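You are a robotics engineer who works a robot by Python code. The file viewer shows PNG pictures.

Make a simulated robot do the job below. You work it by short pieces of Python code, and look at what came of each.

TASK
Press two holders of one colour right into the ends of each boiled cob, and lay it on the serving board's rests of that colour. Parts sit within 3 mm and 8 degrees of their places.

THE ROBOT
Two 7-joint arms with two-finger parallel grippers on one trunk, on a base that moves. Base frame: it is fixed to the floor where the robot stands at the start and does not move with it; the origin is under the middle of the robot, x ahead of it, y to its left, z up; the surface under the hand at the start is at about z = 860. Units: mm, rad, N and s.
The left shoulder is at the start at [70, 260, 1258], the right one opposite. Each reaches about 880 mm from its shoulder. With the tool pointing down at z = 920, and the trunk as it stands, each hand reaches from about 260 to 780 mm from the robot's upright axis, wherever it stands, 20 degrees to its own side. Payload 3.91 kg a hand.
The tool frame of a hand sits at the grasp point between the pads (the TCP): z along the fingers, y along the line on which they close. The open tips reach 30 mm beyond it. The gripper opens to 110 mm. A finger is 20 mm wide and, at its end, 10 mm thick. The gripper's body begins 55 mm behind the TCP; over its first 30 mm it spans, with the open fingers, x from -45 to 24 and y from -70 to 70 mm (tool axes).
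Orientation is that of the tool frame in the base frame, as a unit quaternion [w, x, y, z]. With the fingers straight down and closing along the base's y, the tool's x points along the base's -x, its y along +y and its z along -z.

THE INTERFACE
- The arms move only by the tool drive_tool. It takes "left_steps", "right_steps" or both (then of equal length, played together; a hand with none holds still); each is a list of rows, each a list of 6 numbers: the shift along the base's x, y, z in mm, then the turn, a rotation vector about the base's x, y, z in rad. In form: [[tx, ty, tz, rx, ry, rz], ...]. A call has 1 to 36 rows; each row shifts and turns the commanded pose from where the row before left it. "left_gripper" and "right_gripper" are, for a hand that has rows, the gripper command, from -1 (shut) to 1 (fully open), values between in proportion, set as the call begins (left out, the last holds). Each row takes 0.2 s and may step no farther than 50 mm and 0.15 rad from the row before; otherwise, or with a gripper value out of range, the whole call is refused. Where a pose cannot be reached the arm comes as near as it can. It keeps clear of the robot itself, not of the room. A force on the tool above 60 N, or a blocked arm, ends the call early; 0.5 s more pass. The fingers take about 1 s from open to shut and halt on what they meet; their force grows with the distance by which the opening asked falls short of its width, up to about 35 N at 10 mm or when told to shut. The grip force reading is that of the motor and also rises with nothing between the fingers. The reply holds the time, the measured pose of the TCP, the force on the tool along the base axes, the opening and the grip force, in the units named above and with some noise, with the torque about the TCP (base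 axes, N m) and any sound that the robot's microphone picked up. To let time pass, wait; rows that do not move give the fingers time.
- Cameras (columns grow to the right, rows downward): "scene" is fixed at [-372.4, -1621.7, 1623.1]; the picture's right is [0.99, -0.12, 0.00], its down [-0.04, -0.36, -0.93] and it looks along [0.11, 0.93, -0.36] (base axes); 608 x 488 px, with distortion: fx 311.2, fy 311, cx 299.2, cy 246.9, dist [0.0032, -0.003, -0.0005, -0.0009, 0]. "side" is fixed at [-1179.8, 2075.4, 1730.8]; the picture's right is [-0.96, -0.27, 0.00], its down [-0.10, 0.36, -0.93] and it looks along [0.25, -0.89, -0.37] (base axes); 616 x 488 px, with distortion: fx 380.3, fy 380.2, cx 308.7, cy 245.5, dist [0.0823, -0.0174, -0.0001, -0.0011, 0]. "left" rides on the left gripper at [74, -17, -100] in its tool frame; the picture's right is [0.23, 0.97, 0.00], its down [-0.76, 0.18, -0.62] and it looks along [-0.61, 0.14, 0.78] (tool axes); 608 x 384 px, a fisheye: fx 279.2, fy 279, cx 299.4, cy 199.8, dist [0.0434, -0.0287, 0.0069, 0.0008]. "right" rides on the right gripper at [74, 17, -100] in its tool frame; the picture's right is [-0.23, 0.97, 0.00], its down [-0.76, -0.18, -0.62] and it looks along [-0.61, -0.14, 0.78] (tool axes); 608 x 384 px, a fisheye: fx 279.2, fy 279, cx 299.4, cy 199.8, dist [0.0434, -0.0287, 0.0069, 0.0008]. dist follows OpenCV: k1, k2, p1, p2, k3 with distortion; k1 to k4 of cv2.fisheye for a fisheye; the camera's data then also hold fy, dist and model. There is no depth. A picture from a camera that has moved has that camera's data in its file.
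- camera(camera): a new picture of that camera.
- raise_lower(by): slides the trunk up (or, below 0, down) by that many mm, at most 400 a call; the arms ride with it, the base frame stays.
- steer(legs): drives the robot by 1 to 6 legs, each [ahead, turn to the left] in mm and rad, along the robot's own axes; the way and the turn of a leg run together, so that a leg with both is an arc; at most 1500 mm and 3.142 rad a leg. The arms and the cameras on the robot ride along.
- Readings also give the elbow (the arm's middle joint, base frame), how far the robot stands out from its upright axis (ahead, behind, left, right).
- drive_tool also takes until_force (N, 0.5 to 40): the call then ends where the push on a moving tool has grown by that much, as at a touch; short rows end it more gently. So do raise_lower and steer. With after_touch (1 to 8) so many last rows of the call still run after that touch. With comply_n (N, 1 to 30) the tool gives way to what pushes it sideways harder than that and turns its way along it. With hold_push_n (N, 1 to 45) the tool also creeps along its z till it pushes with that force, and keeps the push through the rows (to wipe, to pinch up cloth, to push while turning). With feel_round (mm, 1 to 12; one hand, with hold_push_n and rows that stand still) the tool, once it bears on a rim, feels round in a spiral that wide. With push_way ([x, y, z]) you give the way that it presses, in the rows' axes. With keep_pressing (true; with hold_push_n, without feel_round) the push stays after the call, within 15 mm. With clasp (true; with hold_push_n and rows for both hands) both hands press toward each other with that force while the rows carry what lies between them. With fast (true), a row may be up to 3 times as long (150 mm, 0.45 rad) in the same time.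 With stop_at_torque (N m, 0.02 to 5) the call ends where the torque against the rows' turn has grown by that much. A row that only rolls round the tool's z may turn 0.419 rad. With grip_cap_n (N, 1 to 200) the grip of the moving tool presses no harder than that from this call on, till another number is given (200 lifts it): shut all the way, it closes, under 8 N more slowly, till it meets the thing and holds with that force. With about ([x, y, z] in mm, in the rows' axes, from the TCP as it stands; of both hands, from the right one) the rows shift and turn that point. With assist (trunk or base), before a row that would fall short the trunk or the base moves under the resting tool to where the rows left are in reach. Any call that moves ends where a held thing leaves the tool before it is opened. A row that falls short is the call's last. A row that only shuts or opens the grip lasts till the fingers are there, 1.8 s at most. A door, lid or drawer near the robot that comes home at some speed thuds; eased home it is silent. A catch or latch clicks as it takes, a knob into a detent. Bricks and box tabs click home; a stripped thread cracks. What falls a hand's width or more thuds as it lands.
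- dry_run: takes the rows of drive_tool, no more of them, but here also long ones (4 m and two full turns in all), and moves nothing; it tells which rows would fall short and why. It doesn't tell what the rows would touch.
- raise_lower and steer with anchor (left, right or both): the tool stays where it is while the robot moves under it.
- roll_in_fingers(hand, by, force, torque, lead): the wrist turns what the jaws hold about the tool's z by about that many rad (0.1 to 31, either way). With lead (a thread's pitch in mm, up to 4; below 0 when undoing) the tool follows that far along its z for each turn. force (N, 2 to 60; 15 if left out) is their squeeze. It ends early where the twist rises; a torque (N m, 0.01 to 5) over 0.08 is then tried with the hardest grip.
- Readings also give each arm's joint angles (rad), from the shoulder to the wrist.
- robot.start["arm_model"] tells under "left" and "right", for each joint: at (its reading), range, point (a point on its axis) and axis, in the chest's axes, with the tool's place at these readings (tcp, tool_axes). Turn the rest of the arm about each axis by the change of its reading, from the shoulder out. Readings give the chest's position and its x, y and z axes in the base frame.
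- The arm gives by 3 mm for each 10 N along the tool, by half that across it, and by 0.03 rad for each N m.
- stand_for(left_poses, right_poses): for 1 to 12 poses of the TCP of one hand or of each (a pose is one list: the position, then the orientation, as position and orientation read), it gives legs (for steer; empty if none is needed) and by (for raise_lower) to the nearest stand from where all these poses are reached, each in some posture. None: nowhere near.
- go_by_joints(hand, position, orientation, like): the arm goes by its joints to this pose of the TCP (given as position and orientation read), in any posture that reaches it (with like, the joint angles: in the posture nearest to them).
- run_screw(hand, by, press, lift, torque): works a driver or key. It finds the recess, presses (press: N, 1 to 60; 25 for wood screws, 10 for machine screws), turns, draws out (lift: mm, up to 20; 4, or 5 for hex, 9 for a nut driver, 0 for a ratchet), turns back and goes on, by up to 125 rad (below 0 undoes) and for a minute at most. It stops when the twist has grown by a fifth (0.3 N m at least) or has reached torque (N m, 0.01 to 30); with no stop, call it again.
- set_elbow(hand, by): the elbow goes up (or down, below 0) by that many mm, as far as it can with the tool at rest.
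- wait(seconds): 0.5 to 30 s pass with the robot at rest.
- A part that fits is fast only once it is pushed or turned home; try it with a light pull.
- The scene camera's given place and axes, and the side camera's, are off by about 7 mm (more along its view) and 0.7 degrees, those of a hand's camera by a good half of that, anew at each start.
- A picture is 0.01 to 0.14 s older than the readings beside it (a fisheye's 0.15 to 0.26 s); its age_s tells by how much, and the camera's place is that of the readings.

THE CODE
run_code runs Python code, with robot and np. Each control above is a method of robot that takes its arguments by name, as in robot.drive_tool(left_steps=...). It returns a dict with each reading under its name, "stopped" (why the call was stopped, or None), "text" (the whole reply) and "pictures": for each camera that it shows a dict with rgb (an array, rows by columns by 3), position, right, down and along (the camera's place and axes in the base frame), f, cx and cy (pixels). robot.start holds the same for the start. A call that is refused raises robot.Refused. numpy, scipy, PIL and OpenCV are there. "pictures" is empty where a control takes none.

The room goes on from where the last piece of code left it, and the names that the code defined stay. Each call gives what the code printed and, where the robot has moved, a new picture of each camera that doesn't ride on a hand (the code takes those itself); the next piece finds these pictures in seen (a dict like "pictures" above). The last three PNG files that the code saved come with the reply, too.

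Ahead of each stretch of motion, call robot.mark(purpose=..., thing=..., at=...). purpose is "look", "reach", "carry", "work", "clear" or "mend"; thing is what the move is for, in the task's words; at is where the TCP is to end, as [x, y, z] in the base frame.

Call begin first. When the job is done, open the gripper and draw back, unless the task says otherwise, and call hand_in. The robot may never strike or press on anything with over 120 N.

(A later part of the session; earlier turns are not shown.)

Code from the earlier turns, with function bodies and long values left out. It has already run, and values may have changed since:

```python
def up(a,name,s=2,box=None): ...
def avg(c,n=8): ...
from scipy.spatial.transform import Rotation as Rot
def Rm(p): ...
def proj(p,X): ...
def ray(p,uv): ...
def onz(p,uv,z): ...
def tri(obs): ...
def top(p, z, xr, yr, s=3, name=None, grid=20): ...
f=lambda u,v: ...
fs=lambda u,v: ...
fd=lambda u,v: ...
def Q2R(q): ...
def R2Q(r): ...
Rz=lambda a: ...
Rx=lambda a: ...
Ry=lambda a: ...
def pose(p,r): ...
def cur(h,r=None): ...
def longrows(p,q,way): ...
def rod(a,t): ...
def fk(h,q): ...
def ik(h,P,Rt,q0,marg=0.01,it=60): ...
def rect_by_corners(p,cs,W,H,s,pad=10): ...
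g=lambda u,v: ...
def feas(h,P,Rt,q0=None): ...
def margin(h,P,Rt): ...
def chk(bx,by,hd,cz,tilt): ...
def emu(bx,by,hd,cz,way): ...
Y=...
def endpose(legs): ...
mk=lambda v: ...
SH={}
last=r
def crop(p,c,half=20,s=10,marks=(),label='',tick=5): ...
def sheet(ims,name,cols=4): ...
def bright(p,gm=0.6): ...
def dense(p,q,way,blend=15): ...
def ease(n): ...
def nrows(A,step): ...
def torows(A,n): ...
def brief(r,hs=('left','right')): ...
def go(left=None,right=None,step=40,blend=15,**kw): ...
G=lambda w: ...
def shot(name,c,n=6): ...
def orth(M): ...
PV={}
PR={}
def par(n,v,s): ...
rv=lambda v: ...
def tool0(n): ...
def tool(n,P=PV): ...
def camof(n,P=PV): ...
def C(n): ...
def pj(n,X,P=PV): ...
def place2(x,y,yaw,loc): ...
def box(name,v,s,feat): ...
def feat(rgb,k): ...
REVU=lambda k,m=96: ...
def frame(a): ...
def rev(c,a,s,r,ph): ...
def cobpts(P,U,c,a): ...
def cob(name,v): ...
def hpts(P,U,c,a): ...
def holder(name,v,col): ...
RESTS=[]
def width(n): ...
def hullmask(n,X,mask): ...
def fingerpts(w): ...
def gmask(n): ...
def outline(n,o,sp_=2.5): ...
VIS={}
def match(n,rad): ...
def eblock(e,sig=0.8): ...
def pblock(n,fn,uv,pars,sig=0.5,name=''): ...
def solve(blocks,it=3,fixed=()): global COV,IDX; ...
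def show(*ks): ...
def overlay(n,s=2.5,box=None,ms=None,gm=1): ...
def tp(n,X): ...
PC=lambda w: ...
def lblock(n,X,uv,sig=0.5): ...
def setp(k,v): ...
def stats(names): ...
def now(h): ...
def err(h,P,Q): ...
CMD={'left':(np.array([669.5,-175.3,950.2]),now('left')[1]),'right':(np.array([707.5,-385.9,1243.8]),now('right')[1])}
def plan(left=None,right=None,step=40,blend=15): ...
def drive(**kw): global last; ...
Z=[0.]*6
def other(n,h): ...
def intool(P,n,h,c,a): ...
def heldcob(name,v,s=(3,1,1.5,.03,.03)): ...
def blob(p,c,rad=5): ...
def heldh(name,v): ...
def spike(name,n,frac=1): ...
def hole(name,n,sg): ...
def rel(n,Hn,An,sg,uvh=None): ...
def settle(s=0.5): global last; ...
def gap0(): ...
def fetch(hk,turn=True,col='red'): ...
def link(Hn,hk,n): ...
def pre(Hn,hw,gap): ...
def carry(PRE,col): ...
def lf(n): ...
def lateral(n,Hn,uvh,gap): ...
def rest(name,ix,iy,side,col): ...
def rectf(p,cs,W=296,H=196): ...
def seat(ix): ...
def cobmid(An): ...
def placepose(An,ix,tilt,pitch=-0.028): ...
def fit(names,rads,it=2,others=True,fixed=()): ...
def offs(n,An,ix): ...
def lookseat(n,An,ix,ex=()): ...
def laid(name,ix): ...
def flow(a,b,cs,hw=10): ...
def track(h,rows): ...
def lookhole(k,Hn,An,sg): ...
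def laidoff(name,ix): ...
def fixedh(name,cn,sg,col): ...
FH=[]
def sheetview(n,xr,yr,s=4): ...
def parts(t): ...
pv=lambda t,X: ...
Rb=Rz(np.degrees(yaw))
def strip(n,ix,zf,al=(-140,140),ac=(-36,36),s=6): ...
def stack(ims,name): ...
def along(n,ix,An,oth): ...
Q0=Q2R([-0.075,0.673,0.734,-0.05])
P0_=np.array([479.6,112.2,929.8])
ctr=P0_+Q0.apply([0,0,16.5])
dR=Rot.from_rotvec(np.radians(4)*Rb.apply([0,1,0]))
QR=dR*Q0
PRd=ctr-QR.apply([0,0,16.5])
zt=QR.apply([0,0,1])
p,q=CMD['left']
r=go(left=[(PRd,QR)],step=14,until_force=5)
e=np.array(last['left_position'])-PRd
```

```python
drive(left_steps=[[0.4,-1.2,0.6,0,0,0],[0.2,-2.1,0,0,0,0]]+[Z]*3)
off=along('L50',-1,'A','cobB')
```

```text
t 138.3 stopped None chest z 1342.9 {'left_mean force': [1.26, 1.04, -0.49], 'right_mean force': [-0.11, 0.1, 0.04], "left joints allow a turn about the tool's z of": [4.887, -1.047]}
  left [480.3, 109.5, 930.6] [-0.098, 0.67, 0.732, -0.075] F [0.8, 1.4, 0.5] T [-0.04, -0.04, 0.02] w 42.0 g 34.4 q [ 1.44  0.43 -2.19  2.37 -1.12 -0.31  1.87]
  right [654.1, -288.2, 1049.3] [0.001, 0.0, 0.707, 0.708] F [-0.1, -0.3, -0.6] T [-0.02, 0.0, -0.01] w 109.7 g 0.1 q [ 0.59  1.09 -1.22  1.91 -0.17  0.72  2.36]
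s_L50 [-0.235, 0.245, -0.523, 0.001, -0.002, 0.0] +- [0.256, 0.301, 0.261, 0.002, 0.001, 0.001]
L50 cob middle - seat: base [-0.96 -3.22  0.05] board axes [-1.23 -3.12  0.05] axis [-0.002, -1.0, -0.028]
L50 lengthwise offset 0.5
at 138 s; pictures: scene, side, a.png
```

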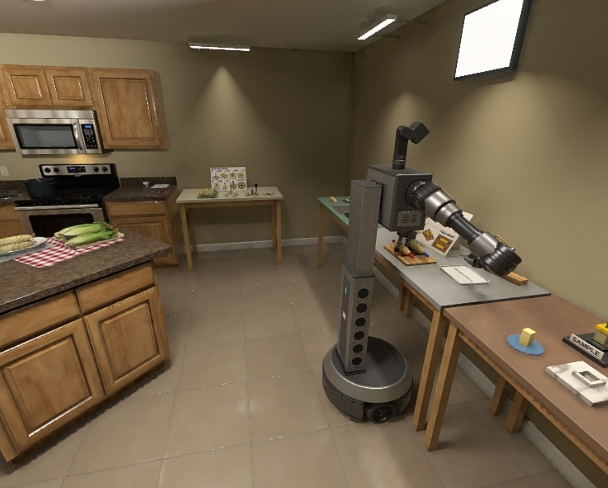

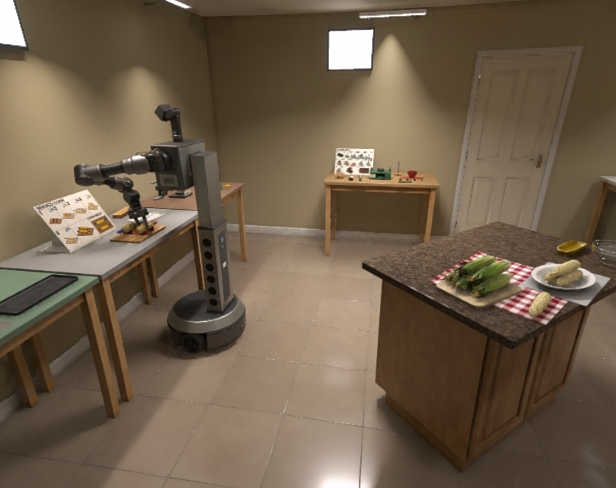

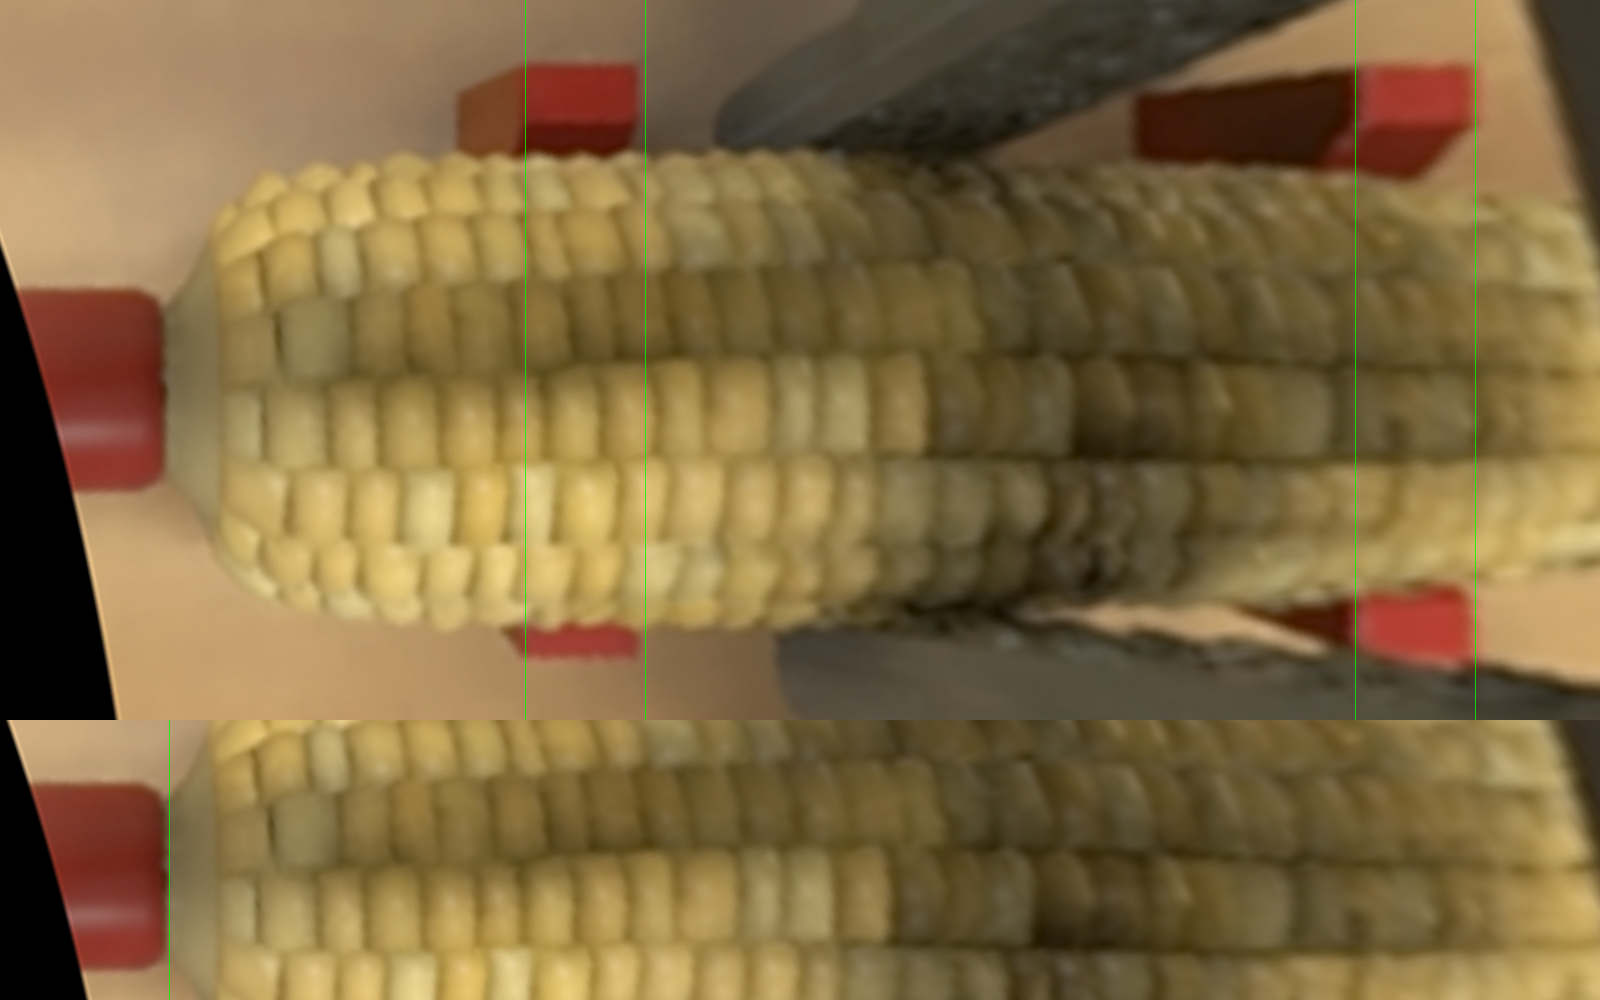

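```python
END=[585,165,1095]
robot.mark(purpose='clear',thing='cob with red holders',at=END)
drive(left_steps=[[0.1,0,-0.1,0,0,0]],left_gripper=G(62))
if last['left_grip_width']<54: drive(left_steps=[Z]*2)
assert last['left_grip_width']>54
off=along('L51',-1,'A','cobB'); assert abs(off)<1.6
p,q=CMD['left']
go(left=[(p-66*zt,q),(END,Rz(5)*Ry(5)*Y(-90))],step=30,blend=10,left_gripper=G(90)); settle(1.0)
shot('L52','left',8); VIS['L52']=['cobR','cobB','board']+RESTS+FH; SH['L52']['skip']=['cobR','cobB']+FH; tool('L52'); PR['s_L52'][1][:]=[1.5,1.5,1.5,.002,.002,.002]
fit(['L52'],[5,3,2]); show('s_L52')
ims=[]
for ix in(1,-1):
    im,d,px=strip('L52',ix,lambda a:907.6+0*a)
    for a in(-47.5,-35.5,35.5,47.5): d.line([(px(a),0),(px(a),im.height)],fill=(0,255,0,160))
    ims.append(im)
    im,d,px=strip('L52',ix,lambda a:913.2+0.045*a,ac=(-14,14))
    for a in(-129.1,-83.1,83.1,129.1): d.line([(px(a),0),(px(a),im.height)],fill=(0,255,0,160))
    ims.append(im)
stack(ims,'a.png'); up(SH['L52']['rgb'],'l.png',2.5)
```

```text
t 139.5 stopped None chest z 1342.9 {"left joints allow a turn about the tool's z of": [4.887, -1.047]}
  left [480.6, 109.2, 930.3] [-0.099, 0.669, 0.733, -0.074] F [-0.5, 0.3, -0.7] T [-0.01, 0.01, 0.01] w 61.9 g 0.1 q [ 1.44  0.43 -2.19  2.37 -1.12 -0.31  1.87]
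  right [653.9, -288.3, 1049.3] [0.001, 0.0, 0.707, 0.708] F [-0.5, 0.0, 0.7] T [0.0, 0.03, 0.01] w 109.7 g 0.0 q [ 0.59  1.09 -1.22  1.91 -0.17  0.72  2.36]
s_L51 [-0.351, 0.344, 0.577, 0.0, -0.002, 0.0] +- [0.252, 0.292, 0.25, 0.001, 0.001, 0.001]
L51 cob middle - seat: base [-0.88 -3.39  0.84] board axes [-1.17 -3.31  0.84] axis [-0.001, -1.0, -0.028]
L51 lengthwise offset 0.5
t 141.8 stopped None chest z 1343.7 {"left joints allow a turn about the tool's z of": [4.712, -1.222]}
  left [582.9, 165.8, 1094.6] [-0.031, 0.673, 0.738, -0.033] F [-0.1, -0.5, 0.1] T [0.0, -0.03, 0.0] w 89.8 g 0.0 q [ 1.96  0.7  -2.07  2.43 -1.18  0.11  1.69]
  right [654.0, -288.5, 1049.3] [0.001, 0.0, 0.707, 0.708] F [0.8, -0.1, 0.7] T [0.03, 0.01, 0.0] w 109.7 g 0.1 q [ 0.59  1.09 -1.22  1.91 -0.17  0.72  2.36]
t 142.8 stopped None chest z 1343.7 {'left_mean force': [-0.2, -0.09, -0.22], 'right_mean force': [0.18, 0.04, -0.16]}
  left [582.6, 165.5, 1094.8] [-0.031, 0.673, 0.738, -0.032] F [-0.5, 1.0, 0.6] T [0.02, 0.0, 0.0] w 89.8 g 0.1 q [ 1.96  0.7  -2.07  2.43 -1.18  0.11  1.7 ]
  right [653.9, -288.3, 1049.4] [0.001, 0.0, 0.707, 0.708] F [0.5, -0.1, 0.1] T [-0.01, -0.02, -0.01] w 109.7 g 0.2 q [ 0.59  1.09 -1.22  1.91 -0.17  0.72  2.36]
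s_L52 [-0.309, 0.773, -2.94, -0.0, 0.001, -0.0] +- [0.442, 0.466, 0.39, 0.002, 0.002, 0.001]
at 143 s; pictures: scene, side, a.png, l.png
```

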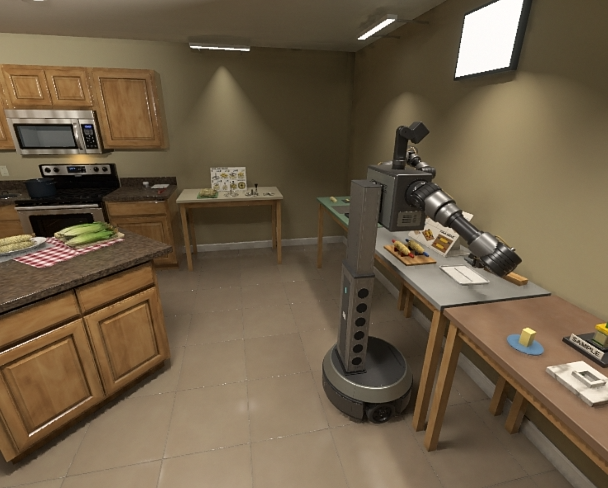

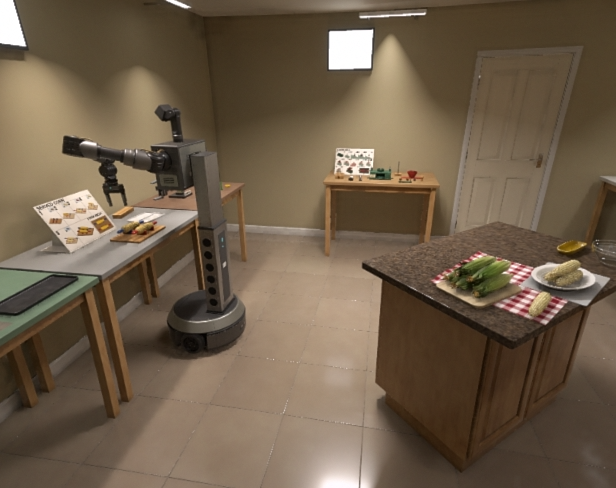

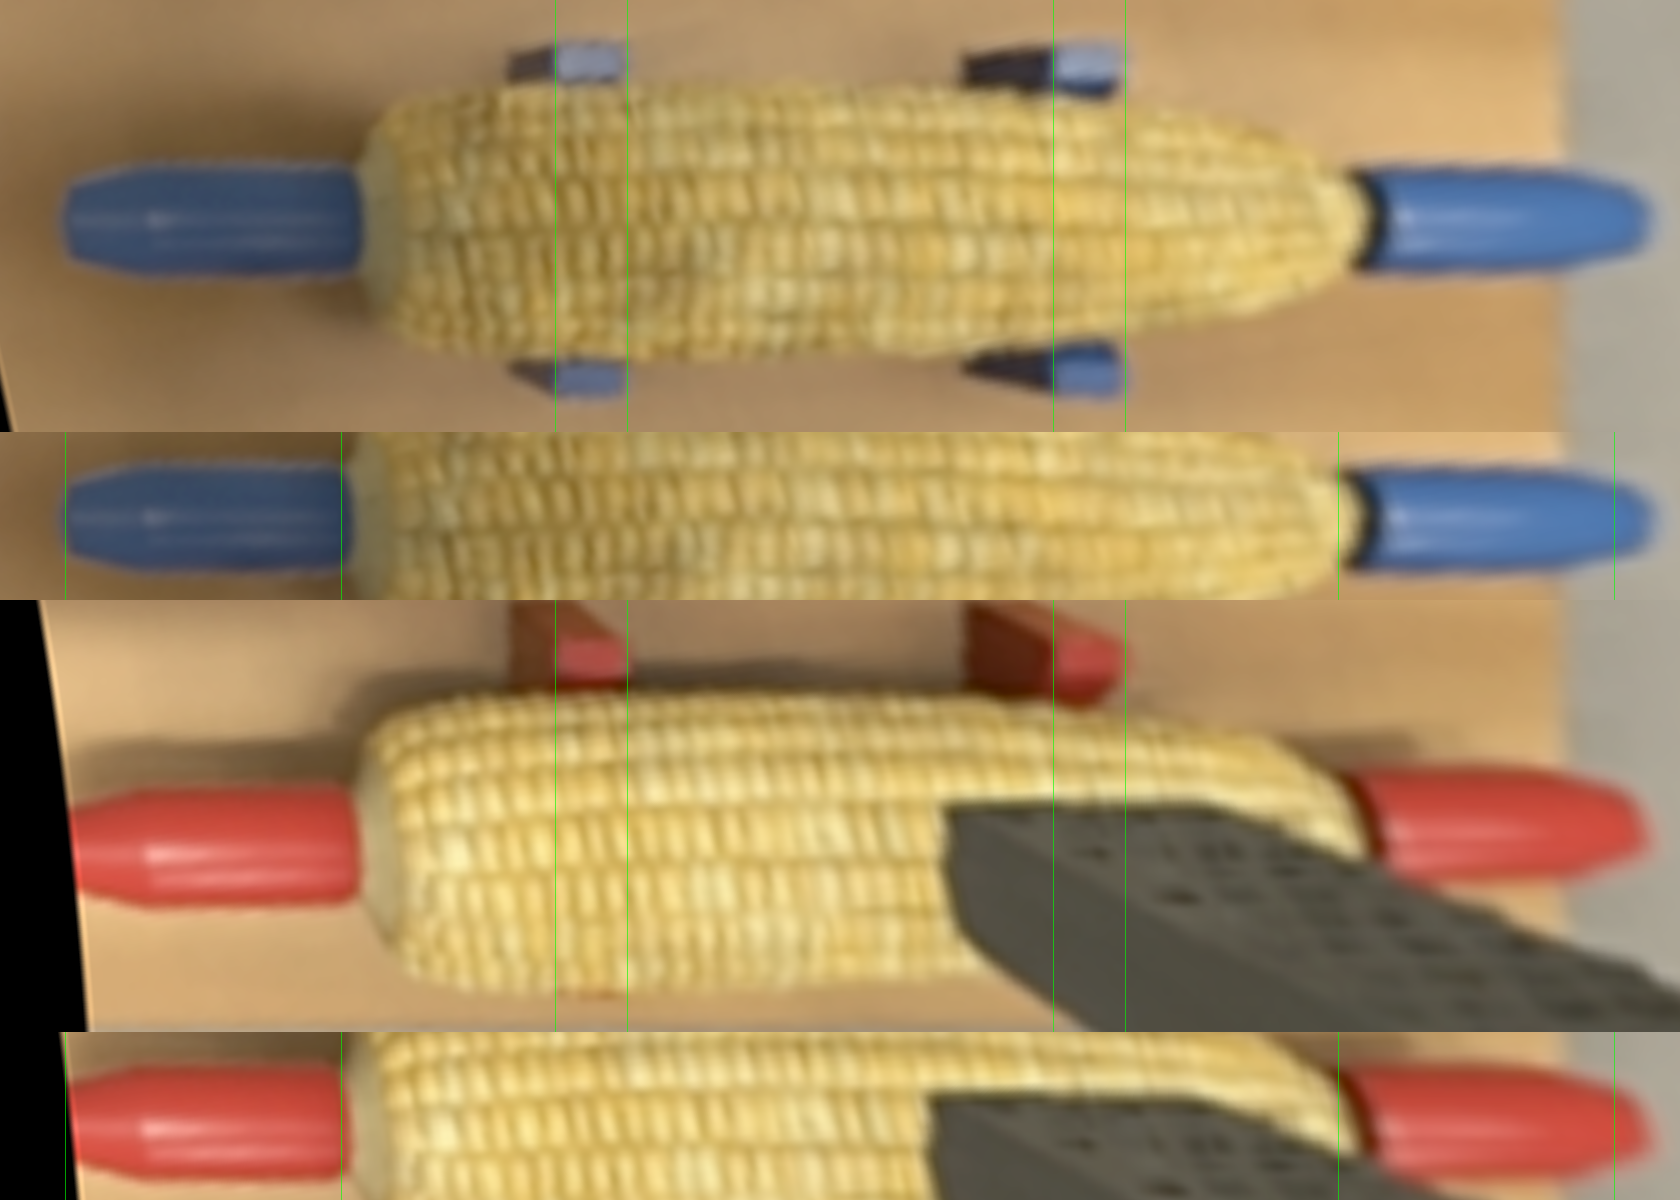

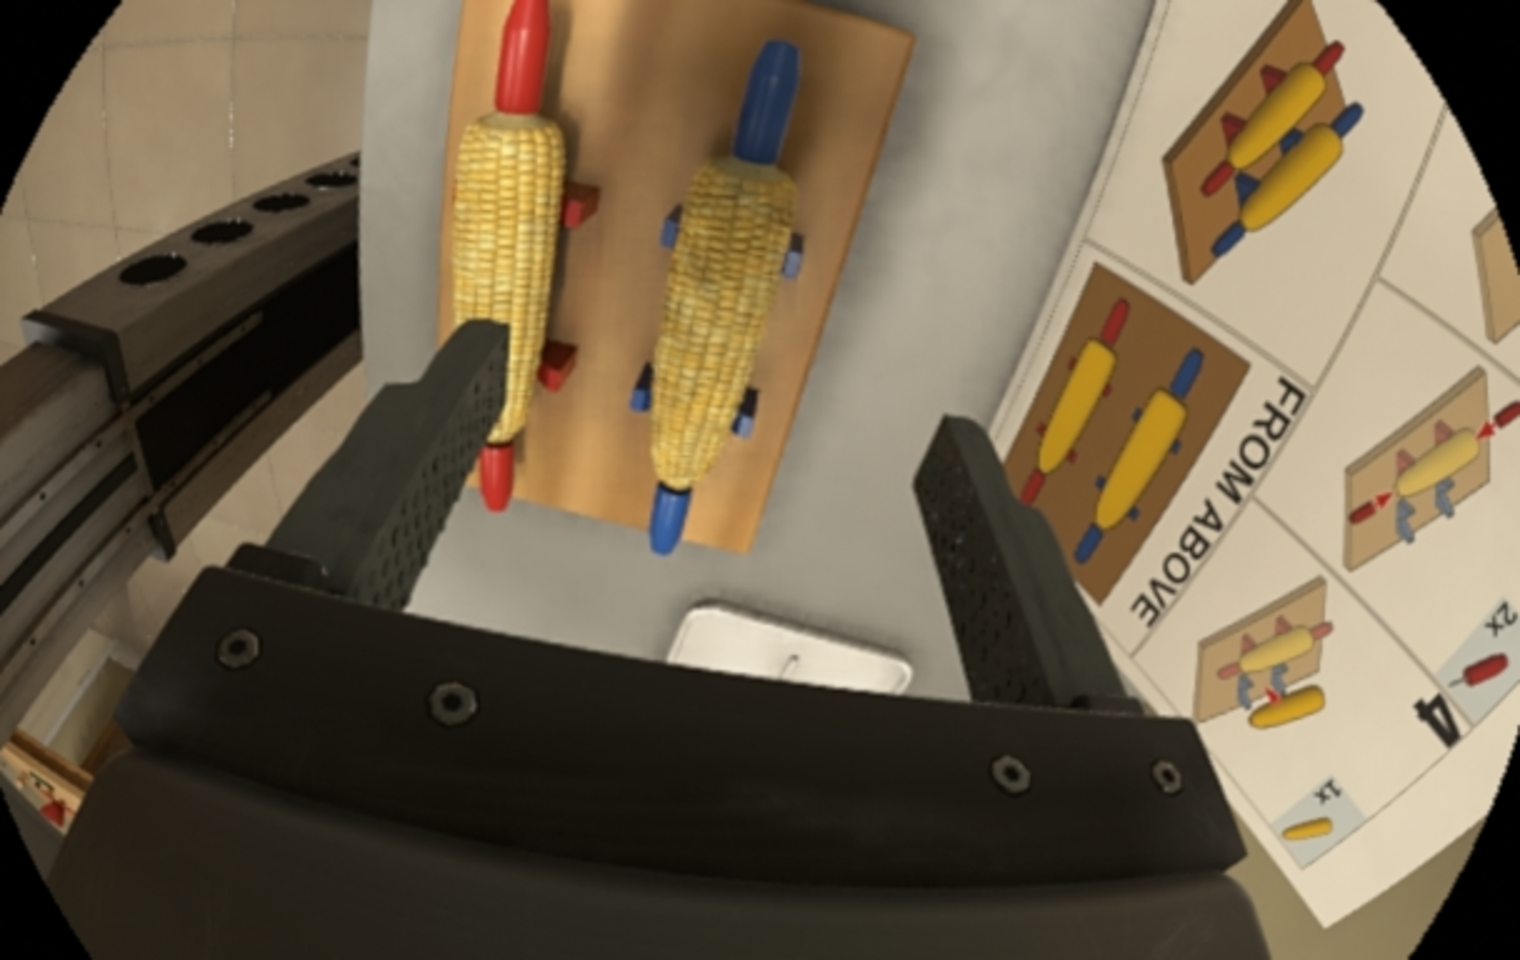

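Request:
hand_in()

```text
Handed in.
```

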